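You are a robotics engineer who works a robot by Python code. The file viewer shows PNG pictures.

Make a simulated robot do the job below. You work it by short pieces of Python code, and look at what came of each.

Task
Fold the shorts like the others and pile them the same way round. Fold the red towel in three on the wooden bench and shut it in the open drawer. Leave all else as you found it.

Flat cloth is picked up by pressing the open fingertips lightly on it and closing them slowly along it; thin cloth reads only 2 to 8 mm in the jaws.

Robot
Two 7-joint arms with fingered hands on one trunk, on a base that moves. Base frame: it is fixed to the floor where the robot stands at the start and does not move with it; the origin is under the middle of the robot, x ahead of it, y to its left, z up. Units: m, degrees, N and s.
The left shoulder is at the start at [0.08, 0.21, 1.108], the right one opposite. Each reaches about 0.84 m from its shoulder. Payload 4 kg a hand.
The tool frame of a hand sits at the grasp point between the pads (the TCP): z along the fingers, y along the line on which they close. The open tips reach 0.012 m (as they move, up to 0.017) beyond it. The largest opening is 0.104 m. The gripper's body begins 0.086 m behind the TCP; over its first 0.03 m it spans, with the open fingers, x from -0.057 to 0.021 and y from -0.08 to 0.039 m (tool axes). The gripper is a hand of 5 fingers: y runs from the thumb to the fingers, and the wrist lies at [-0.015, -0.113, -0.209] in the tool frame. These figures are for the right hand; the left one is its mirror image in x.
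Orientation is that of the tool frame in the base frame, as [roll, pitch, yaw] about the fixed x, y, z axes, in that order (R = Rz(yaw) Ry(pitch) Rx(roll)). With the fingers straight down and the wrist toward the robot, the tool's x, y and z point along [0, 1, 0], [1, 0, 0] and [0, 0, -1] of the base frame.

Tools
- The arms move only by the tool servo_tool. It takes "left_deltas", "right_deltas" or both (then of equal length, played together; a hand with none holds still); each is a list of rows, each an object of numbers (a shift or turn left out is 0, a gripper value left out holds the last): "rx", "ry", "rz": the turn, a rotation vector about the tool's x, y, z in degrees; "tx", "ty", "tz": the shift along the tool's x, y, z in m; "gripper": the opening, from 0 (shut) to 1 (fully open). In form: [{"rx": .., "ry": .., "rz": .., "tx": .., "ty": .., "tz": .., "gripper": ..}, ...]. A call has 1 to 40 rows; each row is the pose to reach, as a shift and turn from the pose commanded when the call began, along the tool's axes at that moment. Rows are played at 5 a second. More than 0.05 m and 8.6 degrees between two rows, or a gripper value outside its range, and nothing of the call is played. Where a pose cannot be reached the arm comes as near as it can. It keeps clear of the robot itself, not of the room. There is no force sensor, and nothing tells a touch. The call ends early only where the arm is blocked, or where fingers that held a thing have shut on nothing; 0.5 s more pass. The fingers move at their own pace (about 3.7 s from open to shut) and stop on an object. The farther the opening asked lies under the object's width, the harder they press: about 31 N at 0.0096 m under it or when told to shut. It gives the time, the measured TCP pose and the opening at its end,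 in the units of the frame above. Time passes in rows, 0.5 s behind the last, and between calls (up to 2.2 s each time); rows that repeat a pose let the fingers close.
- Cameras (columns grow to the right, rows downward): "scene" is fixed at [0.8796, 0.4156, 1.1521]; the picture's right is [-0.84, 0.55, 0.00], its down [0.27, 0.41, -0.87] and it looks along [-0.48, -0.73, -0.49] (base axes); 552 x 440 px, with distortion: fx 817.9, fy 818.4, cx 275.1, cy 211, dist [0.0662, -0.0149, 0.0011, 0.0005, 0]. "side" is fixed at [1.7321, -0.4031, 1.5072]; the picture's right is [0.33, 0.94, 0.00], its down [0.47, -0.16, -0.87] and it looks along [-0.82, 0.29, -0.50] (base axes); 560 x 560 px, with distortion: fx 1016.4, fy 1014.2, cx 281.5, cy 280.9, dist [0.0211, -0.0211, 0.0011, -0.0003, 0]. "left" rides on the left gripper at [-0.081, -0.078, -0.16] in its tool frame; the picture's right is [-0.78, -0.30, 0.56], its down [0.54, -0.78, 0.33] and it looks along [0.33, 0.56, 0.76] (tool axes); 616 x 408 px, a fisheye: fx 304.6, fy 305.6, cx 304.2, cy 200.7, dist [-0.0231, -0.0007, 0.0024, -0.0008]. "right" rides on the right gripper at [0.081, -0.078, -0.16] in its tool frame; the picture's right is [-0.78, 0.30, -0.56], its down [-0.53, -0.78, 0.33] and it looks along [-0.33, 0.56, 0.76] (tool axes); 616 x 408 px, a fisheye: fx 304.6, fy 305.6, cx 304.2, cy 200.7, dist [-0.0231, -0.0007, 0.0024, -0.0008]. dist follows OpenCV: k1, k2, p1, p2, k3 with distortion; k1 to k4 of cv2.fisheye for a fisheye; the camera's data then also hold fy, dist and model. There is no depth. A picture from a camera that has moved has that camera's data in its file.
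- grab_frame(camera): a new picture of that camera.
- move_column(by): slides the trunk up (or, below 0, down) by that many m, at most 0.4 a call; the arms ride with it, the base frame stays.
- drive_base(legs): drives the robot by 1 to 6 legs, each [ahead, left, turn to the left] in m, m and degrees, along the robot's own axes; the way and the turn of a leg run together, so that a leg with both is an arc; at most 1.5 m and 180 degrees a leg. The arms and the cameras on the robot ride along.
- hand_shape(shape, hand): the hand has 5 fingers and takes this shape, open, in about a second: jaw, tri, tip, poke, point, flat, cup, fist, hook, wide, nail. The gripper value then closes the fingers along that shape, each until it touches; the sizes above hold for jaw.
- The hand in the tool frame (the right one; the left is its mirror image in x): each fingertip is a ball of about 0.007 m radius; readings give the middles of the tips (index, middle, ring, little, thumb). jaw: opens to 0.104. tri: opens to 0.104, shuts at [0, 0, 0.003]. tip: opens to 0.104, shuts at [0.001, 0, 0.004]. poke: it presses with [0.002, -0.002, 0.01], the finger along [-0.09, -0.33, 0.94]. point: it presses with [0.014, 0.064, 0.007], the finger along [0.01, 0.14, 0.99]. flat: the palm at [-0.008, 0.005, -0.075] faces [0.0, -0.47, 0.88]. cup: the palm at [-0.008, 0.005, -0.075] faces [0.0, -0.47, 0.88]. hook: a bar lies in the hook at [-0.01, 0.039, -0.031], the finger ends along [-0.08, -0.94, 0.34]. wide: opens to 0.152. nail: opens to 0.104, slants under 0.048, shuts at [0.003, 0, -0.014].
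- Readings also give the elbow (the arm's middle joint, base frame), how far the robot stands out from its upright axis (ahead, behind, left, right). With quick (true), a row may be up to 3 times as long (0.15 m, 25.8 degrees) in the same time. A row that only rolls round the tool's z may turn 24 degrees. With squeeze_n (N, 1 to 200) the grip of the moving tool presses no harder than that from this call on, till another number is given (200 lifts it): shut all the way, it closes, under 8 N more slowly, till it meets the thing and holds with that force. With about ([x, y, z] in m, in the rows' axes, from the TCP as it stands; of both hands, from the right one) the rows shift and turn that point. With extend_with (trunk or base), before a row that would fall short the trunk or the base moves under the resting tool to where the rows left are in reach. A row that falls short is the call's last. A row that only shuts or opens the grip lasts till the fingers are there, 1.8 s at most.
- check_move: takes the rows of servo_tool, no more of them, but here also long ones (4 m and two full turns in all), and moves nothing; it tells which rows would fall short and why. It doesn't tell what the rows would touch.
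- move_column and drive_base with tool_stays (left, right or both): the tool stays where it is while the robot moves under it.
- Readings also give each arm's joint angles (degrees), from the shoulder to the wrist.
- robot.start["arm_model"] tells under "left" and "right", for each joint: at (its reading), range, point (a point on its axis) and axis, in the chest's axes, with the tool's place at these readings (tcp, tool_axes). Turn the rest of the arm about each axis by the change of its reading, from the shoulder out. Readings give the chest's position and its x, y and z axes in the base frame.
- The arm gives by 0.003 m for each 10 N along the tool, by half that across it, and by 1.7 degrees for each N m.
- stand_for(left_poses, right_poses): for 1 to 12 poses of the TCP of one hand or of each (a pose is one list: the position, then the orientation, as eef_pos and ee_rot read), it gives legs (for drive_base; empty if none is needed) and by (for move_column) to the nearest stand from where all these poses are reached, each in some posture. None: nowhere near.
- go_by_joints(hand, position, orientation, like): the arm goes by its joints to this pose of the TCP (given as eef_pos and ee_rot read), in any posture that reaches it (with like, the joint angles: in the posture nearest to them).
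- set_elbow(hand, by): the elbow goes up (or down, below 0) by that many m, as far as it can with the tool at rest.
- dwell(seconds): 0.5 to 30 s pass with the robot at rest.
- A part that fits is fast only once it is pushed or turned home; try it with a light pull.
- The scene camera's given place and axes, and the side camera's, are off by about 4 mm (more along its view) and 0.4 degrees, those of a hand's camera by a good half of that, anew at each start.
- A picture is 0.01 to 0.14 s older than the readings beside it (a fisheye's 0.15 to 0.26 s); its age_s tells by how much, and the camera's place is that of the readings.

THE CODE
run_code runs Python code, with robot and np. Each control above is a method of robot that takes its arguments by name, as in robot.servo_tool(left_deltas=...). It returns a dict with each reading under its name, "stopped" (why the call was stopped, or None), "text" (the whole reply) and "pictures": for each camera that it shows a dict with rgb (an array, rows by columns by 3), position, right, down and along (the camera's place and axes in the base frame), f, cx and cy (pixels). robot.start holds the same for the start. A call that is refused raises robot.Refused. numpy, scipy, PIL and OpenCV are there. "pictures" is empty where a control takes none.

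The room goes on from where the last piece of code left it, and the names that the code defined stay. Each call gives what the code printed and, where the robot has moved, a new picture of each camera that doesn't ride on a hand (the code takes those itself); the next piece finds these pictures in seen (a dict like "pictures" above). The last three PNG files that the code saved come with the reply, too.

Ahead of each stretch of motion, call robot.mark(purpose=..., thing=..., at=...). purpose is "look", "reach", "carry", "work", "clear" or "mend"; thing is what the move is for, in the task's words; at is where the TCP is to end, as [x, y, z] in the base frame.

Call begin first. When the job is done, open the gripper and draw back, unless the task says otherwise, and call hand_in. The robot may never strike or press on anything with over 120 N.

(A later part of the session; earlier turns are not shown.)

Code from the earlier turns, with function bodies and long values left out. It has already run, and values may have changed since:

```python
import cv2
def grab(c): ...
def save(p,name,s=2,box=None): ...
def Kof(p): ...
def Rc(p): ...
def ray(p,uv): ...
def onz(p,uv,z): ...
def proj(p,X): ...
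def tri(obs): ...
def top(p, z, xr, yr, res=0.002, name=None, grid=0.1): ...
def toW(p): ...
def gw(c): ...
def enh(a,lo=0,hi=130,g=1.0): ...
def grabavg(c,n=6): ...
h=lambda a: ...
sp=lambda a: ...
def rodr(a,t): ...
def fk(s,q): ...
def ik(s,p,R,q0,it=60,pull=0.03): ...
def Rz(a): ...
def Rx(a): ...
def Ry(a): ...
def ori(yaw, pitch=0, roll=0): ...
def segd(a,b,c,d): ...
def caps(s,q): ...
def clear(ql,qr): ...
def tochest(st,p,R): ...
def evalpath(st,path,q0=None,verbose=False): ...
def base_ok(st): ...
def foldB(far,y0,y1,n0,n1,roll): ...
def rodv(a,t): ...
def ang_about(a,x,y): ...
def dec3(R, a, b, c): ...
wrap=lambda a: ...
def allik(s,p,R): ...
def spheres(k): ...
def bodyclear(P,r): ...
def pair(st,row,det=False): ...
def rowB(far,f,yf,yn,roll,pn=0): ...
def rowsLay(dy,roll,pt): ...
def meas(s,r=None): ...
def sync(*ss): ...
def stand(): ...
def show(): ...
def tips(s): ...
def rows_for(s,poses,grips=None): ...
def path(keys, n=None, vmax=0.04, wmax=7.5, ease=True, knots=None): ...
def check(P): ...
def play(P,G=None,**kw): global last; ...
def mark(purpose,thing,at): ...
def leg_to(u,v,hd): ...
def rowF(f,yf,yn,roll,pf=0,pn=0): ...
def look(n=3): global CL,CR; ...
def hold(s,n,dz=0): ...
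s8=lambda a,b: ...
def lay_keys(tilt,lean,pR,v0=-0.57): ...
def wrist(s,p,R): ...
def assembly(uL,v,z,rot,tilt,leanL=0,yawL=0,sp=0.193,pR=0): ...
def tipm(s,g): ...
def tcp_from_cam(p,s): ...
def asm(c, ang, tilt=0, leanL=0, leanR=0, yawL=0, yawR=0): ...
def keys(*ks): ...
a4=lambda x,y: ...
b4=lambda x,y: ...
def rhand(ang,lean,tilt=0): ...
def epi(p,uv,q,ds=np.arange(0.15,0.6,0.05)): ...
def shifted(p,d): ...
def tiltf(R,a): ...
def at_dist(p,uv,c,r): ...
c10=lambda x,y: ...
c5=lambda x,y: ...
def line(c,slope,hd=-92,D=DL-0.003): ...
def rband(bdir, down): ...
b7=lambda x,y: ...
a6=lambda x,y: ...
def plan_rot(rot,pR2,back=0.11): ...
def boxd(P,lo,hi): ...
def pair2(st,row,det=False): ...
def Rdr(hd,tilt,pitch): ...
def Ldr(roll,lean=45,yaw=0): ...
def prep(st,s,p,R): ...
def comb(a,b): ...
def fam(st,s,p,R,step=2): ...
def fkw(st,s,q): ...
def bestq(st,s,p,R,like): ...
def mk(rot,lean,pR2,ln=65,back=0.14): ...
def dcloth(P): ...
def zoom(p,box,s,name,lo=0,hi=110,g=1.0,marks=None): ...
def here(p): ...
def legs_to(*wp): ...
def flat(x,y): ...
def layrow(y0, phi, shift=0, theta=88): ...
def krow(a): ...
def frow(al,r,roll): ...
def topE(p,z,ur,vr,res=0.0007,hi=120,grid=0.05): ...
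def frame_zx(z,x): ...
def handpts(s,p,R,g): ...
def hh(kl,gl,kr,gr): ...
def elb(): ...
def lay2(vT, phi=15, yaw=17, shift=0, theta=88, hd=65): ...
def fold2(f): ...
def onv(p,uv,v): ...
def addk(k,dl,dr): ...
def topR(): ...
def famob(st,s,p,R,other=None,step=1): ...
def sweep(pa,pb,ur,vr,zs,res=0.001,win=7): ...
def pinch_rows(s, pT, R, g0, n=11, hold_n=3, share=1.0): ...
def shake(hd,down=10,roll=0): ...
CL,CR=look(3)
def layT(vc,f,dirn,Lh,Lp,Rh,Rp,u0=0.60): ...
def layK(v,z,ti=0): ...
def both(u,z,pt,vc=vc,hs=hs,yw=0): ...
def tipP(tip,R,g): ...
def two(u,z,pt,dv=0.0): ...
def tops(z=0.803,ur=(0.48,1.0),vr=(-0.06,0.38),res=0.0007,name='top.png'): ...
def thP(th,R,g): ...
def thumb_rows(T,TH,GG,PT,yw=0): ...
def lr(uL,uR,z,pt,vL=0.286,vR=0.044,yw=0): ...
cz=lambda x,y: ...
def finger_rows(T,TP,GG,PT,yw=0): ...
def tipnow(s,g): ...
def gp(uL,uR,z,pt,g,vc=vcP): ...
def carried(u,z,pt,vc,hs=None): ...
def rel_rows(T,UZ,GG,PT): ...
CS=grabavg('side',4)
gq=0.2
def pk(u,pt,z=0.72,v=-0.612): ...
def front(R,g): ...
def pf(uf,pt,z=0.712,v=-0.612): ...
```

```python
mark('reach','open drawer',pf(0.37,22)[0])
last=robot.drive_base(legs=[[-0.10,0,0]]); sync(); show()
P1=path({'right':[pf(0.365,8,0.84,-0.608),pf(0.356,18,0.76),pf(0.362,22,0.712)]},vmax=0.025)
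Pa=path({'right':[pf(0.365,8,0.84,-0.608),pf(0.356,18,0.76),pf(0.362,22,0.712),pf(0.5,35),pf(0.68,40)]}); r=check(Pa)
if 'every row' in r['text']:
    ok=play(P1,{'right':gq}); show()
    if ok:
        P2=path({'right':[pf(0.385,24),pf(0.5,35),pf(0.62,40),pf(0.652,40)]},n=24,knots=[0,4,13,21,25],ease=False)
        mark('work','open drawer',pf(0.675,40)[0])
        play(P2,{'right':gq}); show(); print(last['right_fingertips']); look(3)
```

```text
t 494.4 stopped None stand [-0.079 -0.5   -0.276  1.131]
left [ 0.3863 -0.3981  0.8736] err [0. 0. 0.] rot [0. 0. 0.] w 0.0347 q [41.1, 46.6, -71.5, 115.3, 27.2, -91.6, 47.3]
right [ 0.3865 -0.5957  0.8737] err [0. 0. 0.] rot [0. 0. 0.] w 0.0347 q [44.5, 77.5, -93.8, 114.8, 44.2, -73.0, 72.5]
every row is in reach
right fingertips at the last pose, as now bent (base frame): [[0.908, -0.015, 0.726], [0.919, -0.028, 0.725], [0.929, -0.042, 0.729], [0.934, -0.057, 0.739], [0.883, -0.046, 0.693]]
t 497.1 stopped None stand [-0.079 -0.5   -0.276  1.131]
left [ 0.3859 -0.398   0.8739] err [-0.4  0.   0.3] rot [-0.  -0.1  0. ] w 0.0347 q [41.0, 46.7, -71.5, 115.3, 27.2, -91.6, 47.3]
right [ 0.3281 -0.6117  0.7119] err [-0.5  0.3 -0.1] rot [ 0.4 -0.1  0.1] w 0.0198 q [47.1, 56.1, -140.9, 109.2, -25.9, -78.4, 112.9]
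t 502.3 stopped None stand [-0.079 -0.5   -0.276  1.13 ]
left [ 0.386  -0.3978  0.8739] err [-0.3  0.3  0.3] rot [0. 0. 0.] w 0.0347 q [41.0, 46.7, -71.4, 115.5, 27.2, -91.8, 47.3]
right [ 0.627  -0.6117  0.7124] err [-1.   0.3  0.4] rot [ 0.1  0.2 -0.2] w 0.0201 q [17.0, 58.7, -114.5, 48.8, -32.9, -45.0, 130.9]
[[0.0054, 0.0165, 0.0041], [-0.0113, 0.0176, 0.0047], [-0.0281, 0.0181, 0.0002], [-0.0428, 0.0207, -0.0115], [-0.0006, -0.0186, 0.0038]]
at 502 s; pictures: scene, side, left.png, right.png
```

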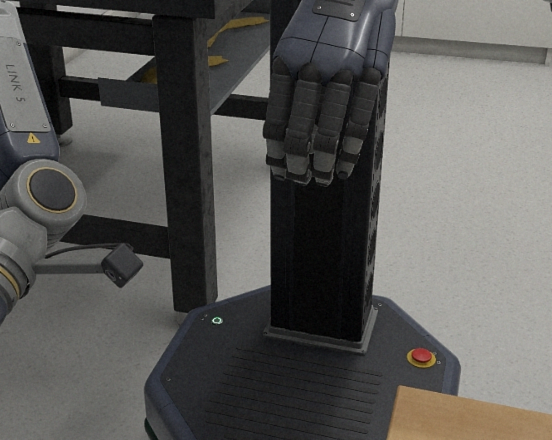

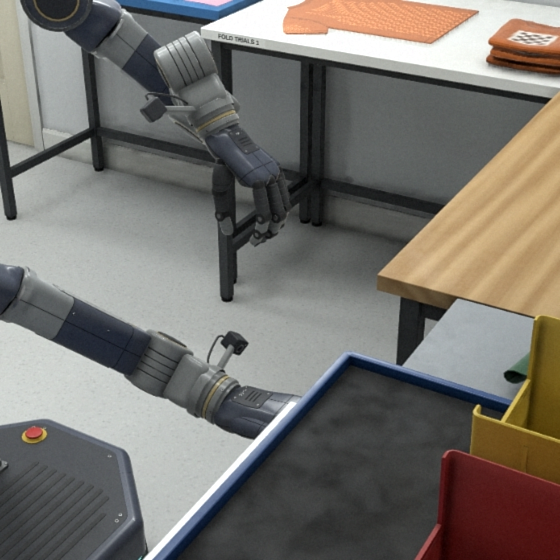

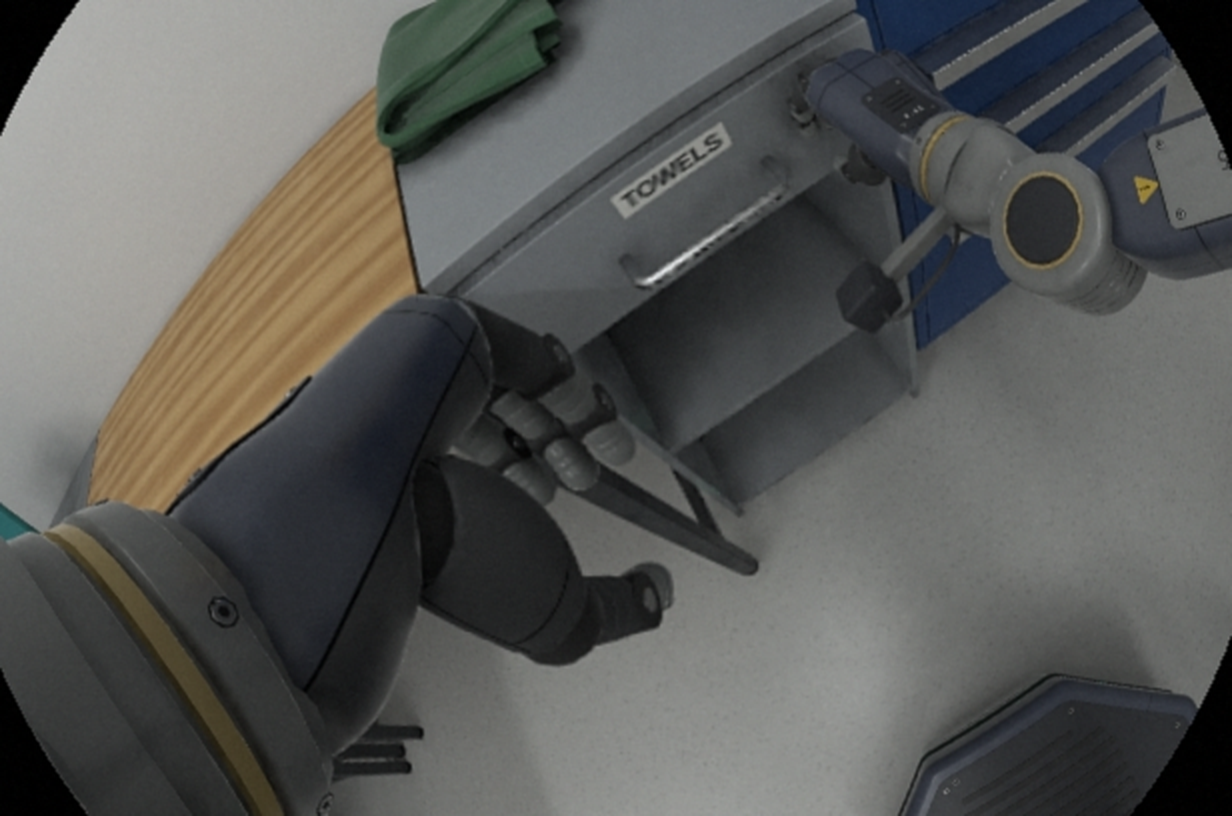

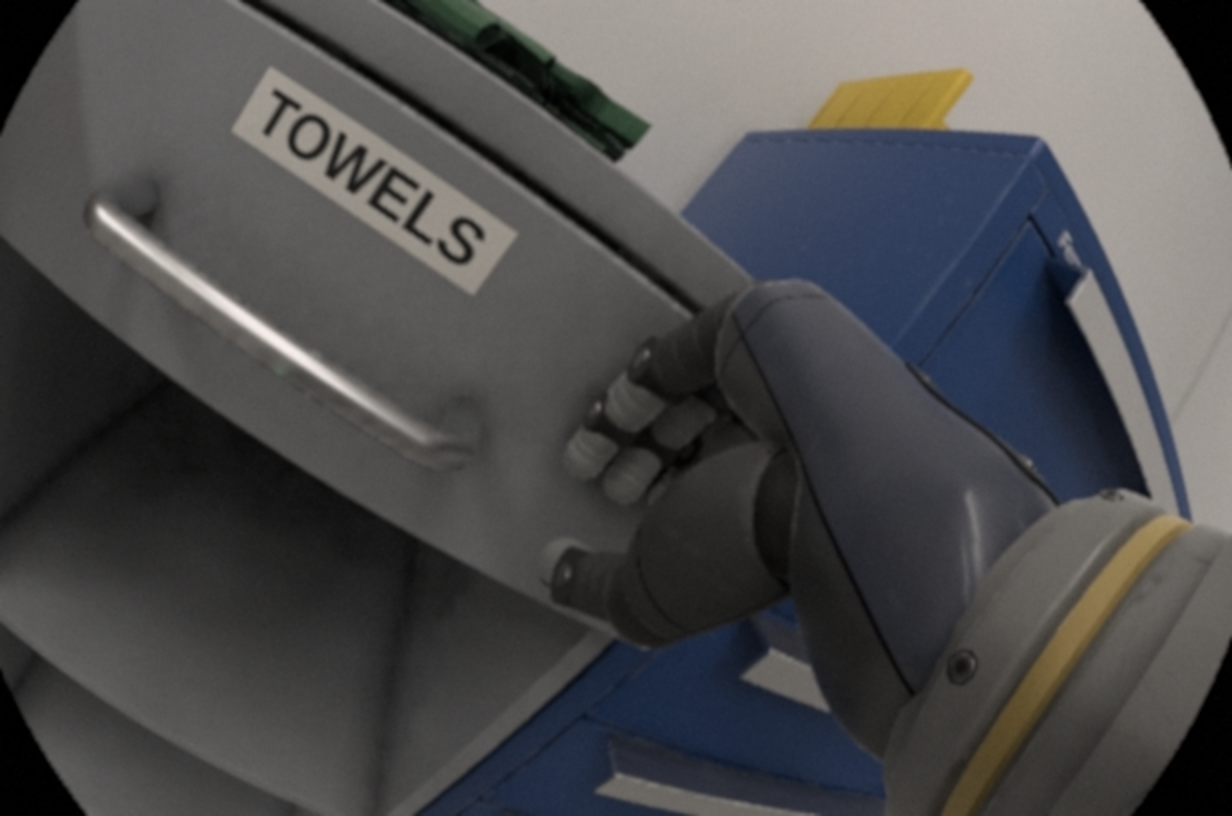

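```python
def lab(): return [tri([(CL,h(a)),(CR,h(b))]) for a,b in (((611,200),(270,67)),((724,123),(518,232)),((731,142),(474,294)))]
print(lab())
mark('work','open drawer',pf(0.672,40)[0])
P3=path({'right':[pf(0.671,40)]},n=5,ease=False)
play(P3,{'right':gq}); show(); print(last['right_fingertips']); look(3)
```

```text
[(array([ 0.6445, -0.4468,  0.7676]), [0.0002, 0.0002]), (array([ 0.6404, -0.5431,  0.7694]), [0.0016, 0.0016]), (array([ 0.6467, -0.5434,  0.7457]), [0.0011, 0.0011])]
t 503.9 stopped None stand [-0.08  -0.5   -0.284  1.13 ]
left [ 0.3847 -0.3981  0.8744] err [-1.6  0.   0.8] rot [-0.  -0.1  0. ] w 0.0347 q [40.9, 46.7, -71.4, 115.2, 27.3, -91.6, 47.2]
right [ 0.6418 -0.6112  0.7151] err [-5.2  0.8  3.1] rot [ 0.1 -0.7 -0.2] w 0.0191 q [14.0, 58.5, -113.0, 43.1, -34.3, -42.6, 133.2]
[[0.0054, 0.0165, 0.0041], [-0.0107, 0.0124, 0.0023], [-0.0281, 0.0181, 0.0002], [-0.0428, 0.0207, -0.0115], [-0.0006, -0.0186, 0.0038]]
at 504 s; pictures: scene, side, left.png, right.png
```

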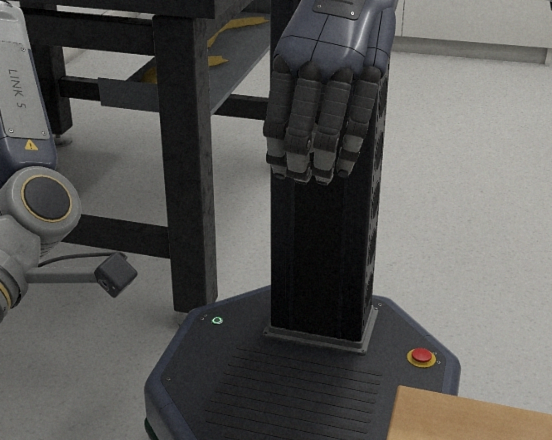

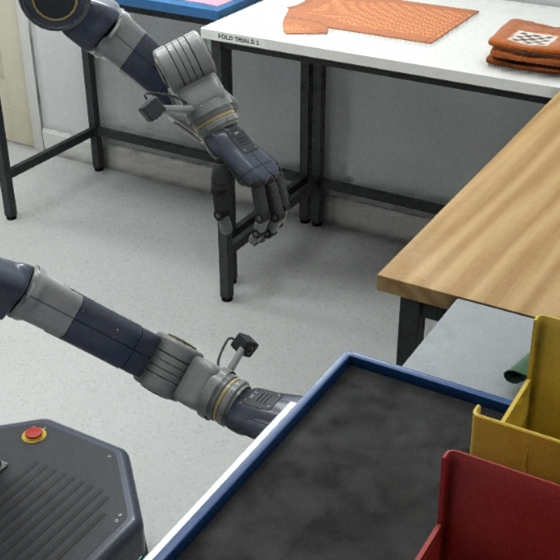

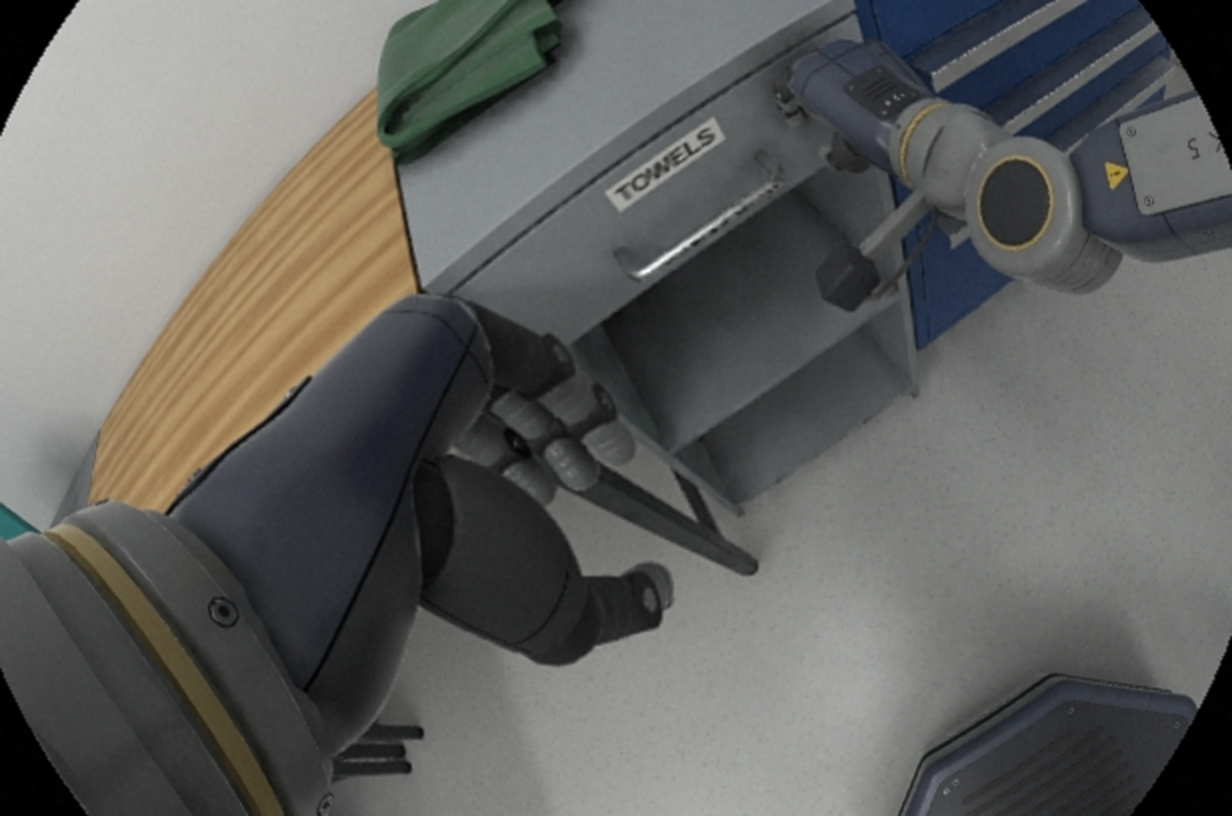

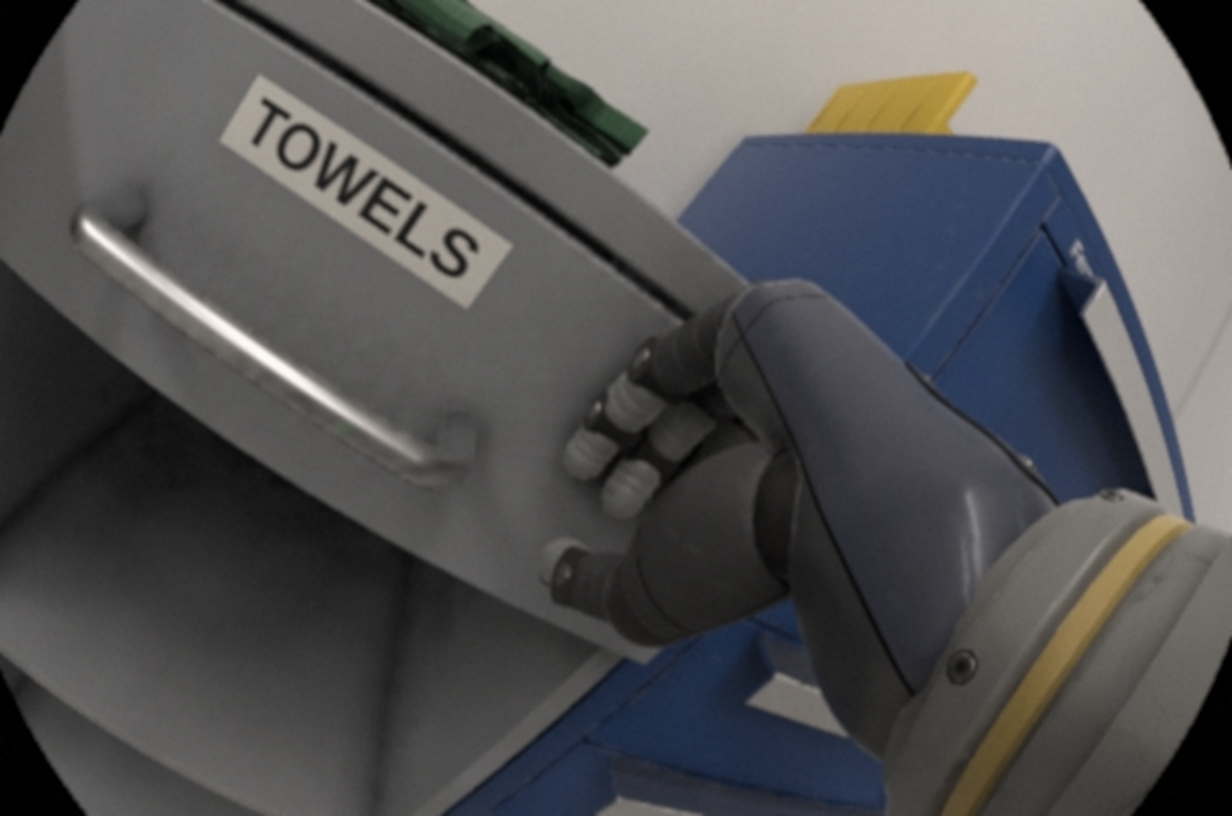

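```python
look(6)
print([tri([(CL,h(a)),(CR,h(b))]) for a,b in (((605,193),(259,74)),((715,117),(513,244)),((723,137),(468,307)))])
cl=zoom(CL,(200,0,460,200),4,'zl.png',30,180); cr=zoom(CR,(180,260,400,408),5,'zr.png',20,130); cr2=zoom(CR,(90,0,390,180),4,'zr2.png',20,170)
```

```text
[(array([ 0.6554, -0.4464,  0.7672]), [0.0002, 0.0002]), (array([ 0.6532, -0.5434,  0.7684]), [0.0013, 0.0013]), (array([ 0.6579, -0.5434,  0.7447]), [0.0008, 0.0008])]
at 504 s; pictures: zl.png, zr.png, zr2.png
```

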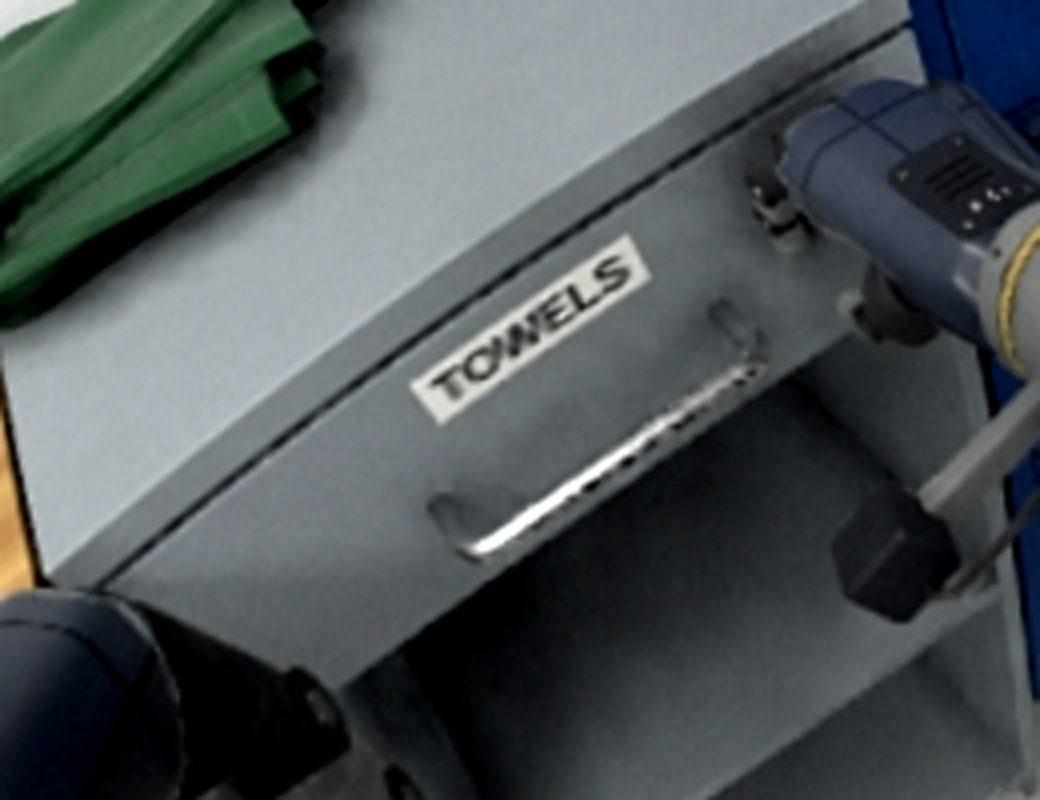

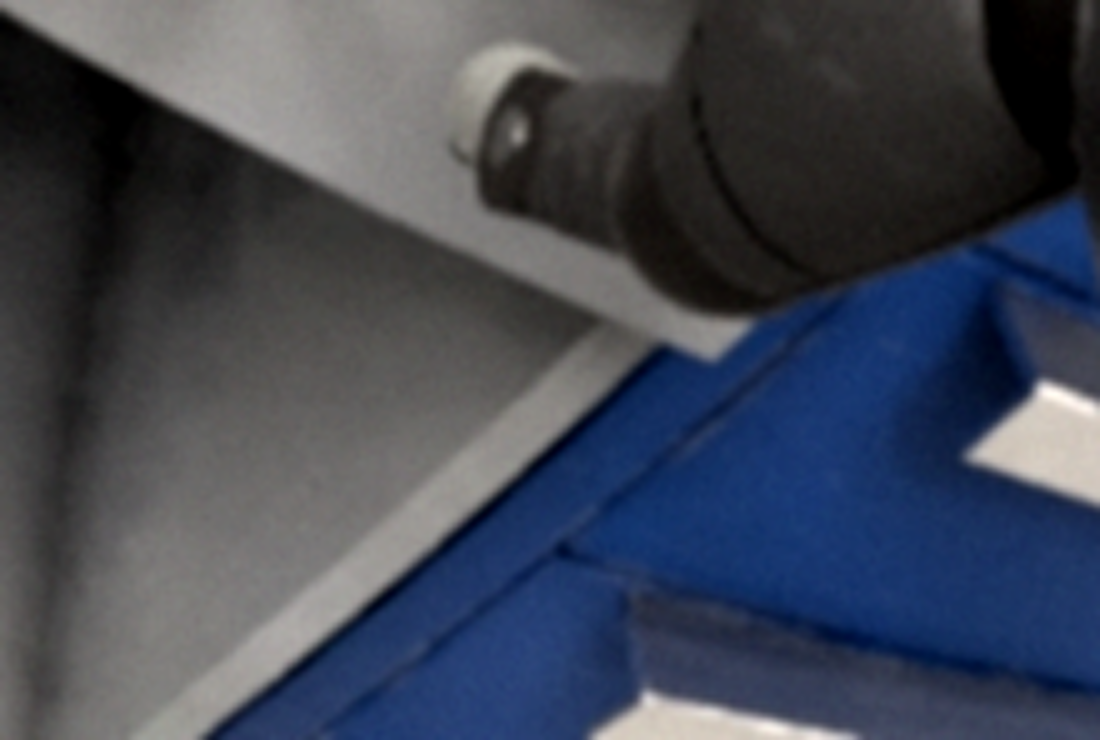

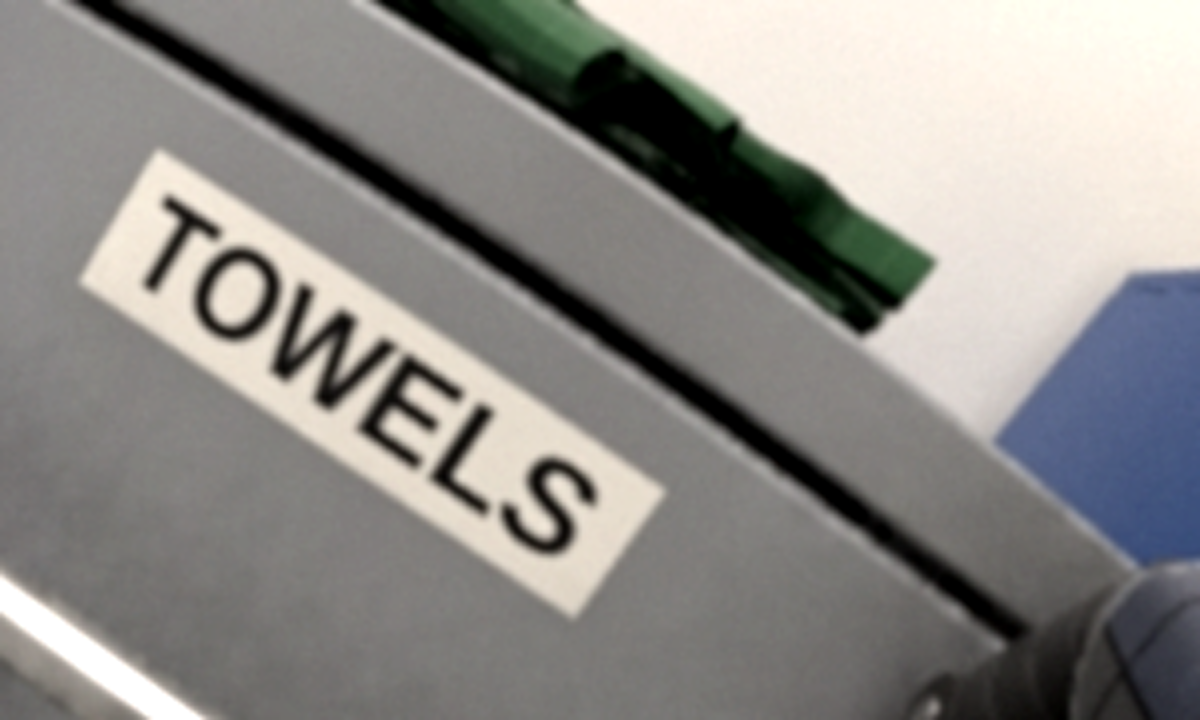

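```python
CL0=CL
mark('work','open drawer',pf(0.675,40)[0])
play(path({'right':[pf(0.675,40)]},n=2,ease=False),{'right':gq}); show()
kR=(np.array([0.42,-0.63,0.87]),ori(0,8))
P=path({'right':[pf(0.625,40,0.722),(np.array([0.50,-0.62,0.79]),ori(0,25)),kR]},n=17,knots=[0,4,10,16]); P['left']=hold('left',len(P['right'])); r=check(P)
n=len(P['right'])
if 'every row' in r['text']:
    mark('clear','drawer',kR[0])
    play(P,{'right':[gq]*2+[1.0]*(n-2),'left':1.0}); show(); look(5)
    a=CL0['rgb'][40:160,290:400].astype(np.float32).mean(2); b=CL['rgb'][40:160,290:400].astype(np.float32).mean(2)
    print(cv2.phaseCorrelate(a[10:100,0:85],b[10:100,0:85]), CL0['position'],CL['position'])
```

```text
t 504.8 stopped None stand [-0.08  -0.5   -0.292  1.13 ]
left [ 0.3839 -0.3982  0.875 ] err [-2.3 -0.1  1.4] rot [-0.  -0.2  0. ] w 0.0347 q [40.9, 46.8, -71.4, 115.1, 27.3, -91.5, 47.2]
right [ 0.6423 -0.6113  0.7149] err [-8.7  0.7  2.9] rot [ 0.2 -1.  -0.5] w 0.0191 q [13.3, 58.2, -112.8, 42.1, -34.7, -42.6, 133.9]
every row is in reach
left fingertips at the last pose, as now bent (base frame): [[0.576, -0.038, 0.87], [0.566, -0.025, 0.869], [0.556, -0.011, 0.871], [0.549, 0.003, 0.882], [0.533, -0.063, 0.871]]
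right fingertips at the last pose, as now bent (base frame): [[0.738, -0.186, 0.869], [0.746, -0.202, 0.87], [0.76, -0.212, 0.872], [0.772, -0.222, 0.885], [0.716, -0.213, 0.865]]
t 508.5 stopped None stand [-0.079 -0.5   -0.276  1.129]
left [ 0.3858 -0.3981  0.874 ] err [-0.4 -0.   0.4] rot [-0.  -0.1  0. ] w 0.0993 q [40.8, 47.0, -71.2, 115.5, 27.5, -92.0, 47.4]
right [ 0.4192 -0.63    0.8699] err [-0.8  0.  -0.1] rot [-0.  -0.1 -0. ] w 0.0967 q [42.4, 91.8, -107.0, 113.9, 37.0, -65.7, 89.2]
((0.18622506511146497, -0.009562923026884107), 1.0177951770358615) [ 0.3010451  -0.45644629  1.0408    ] [ 0.30247592 -0.4566273   1.0404    ]
at 512 s; pictures: scene, side, left.png, right.png
```

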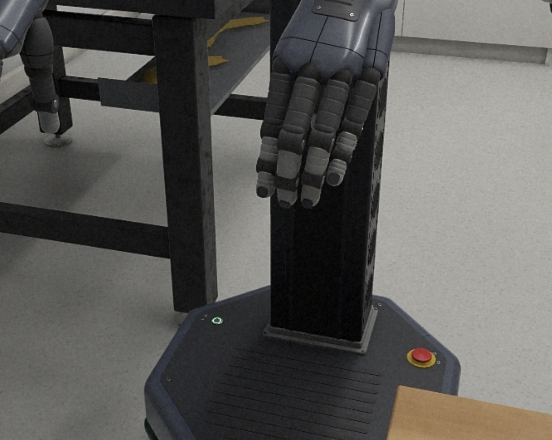

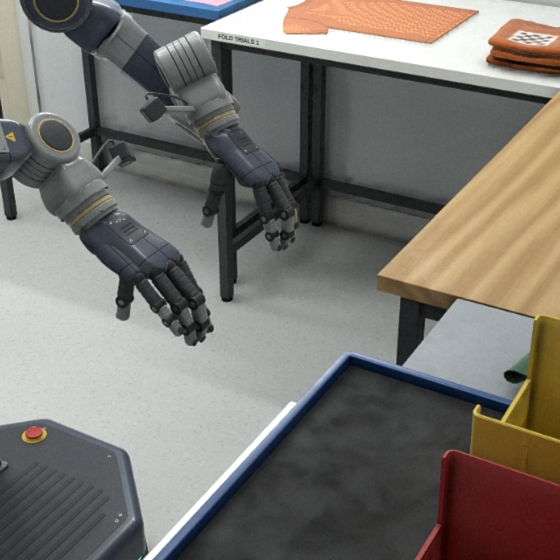

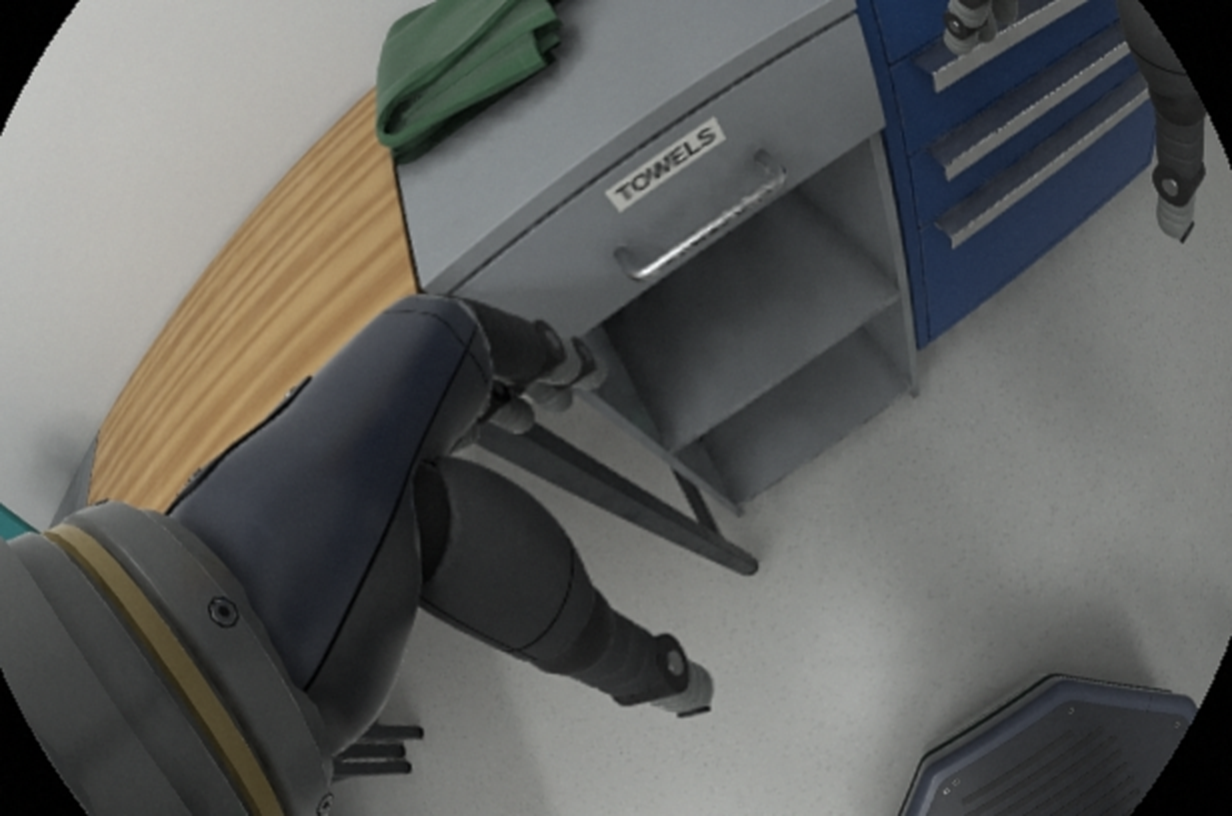

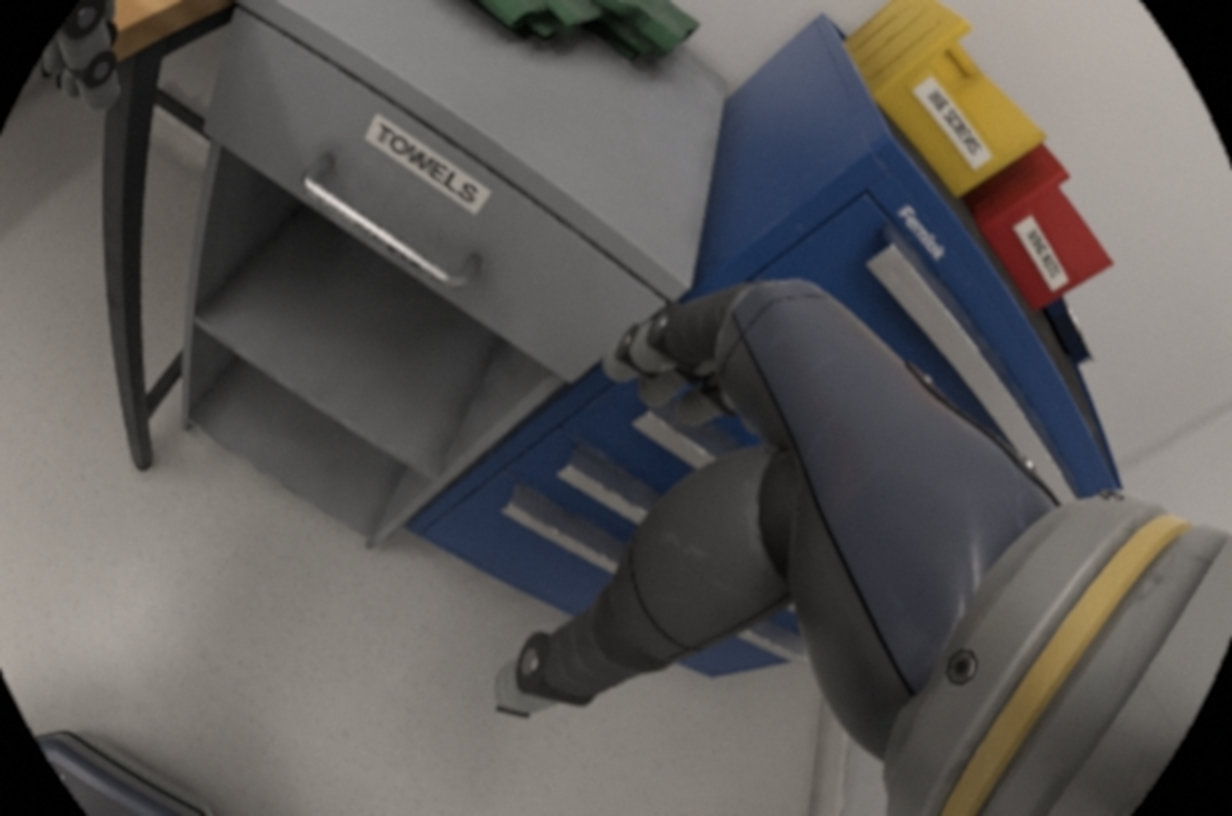

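Request:
hand_in()

```text
Handed in.
```

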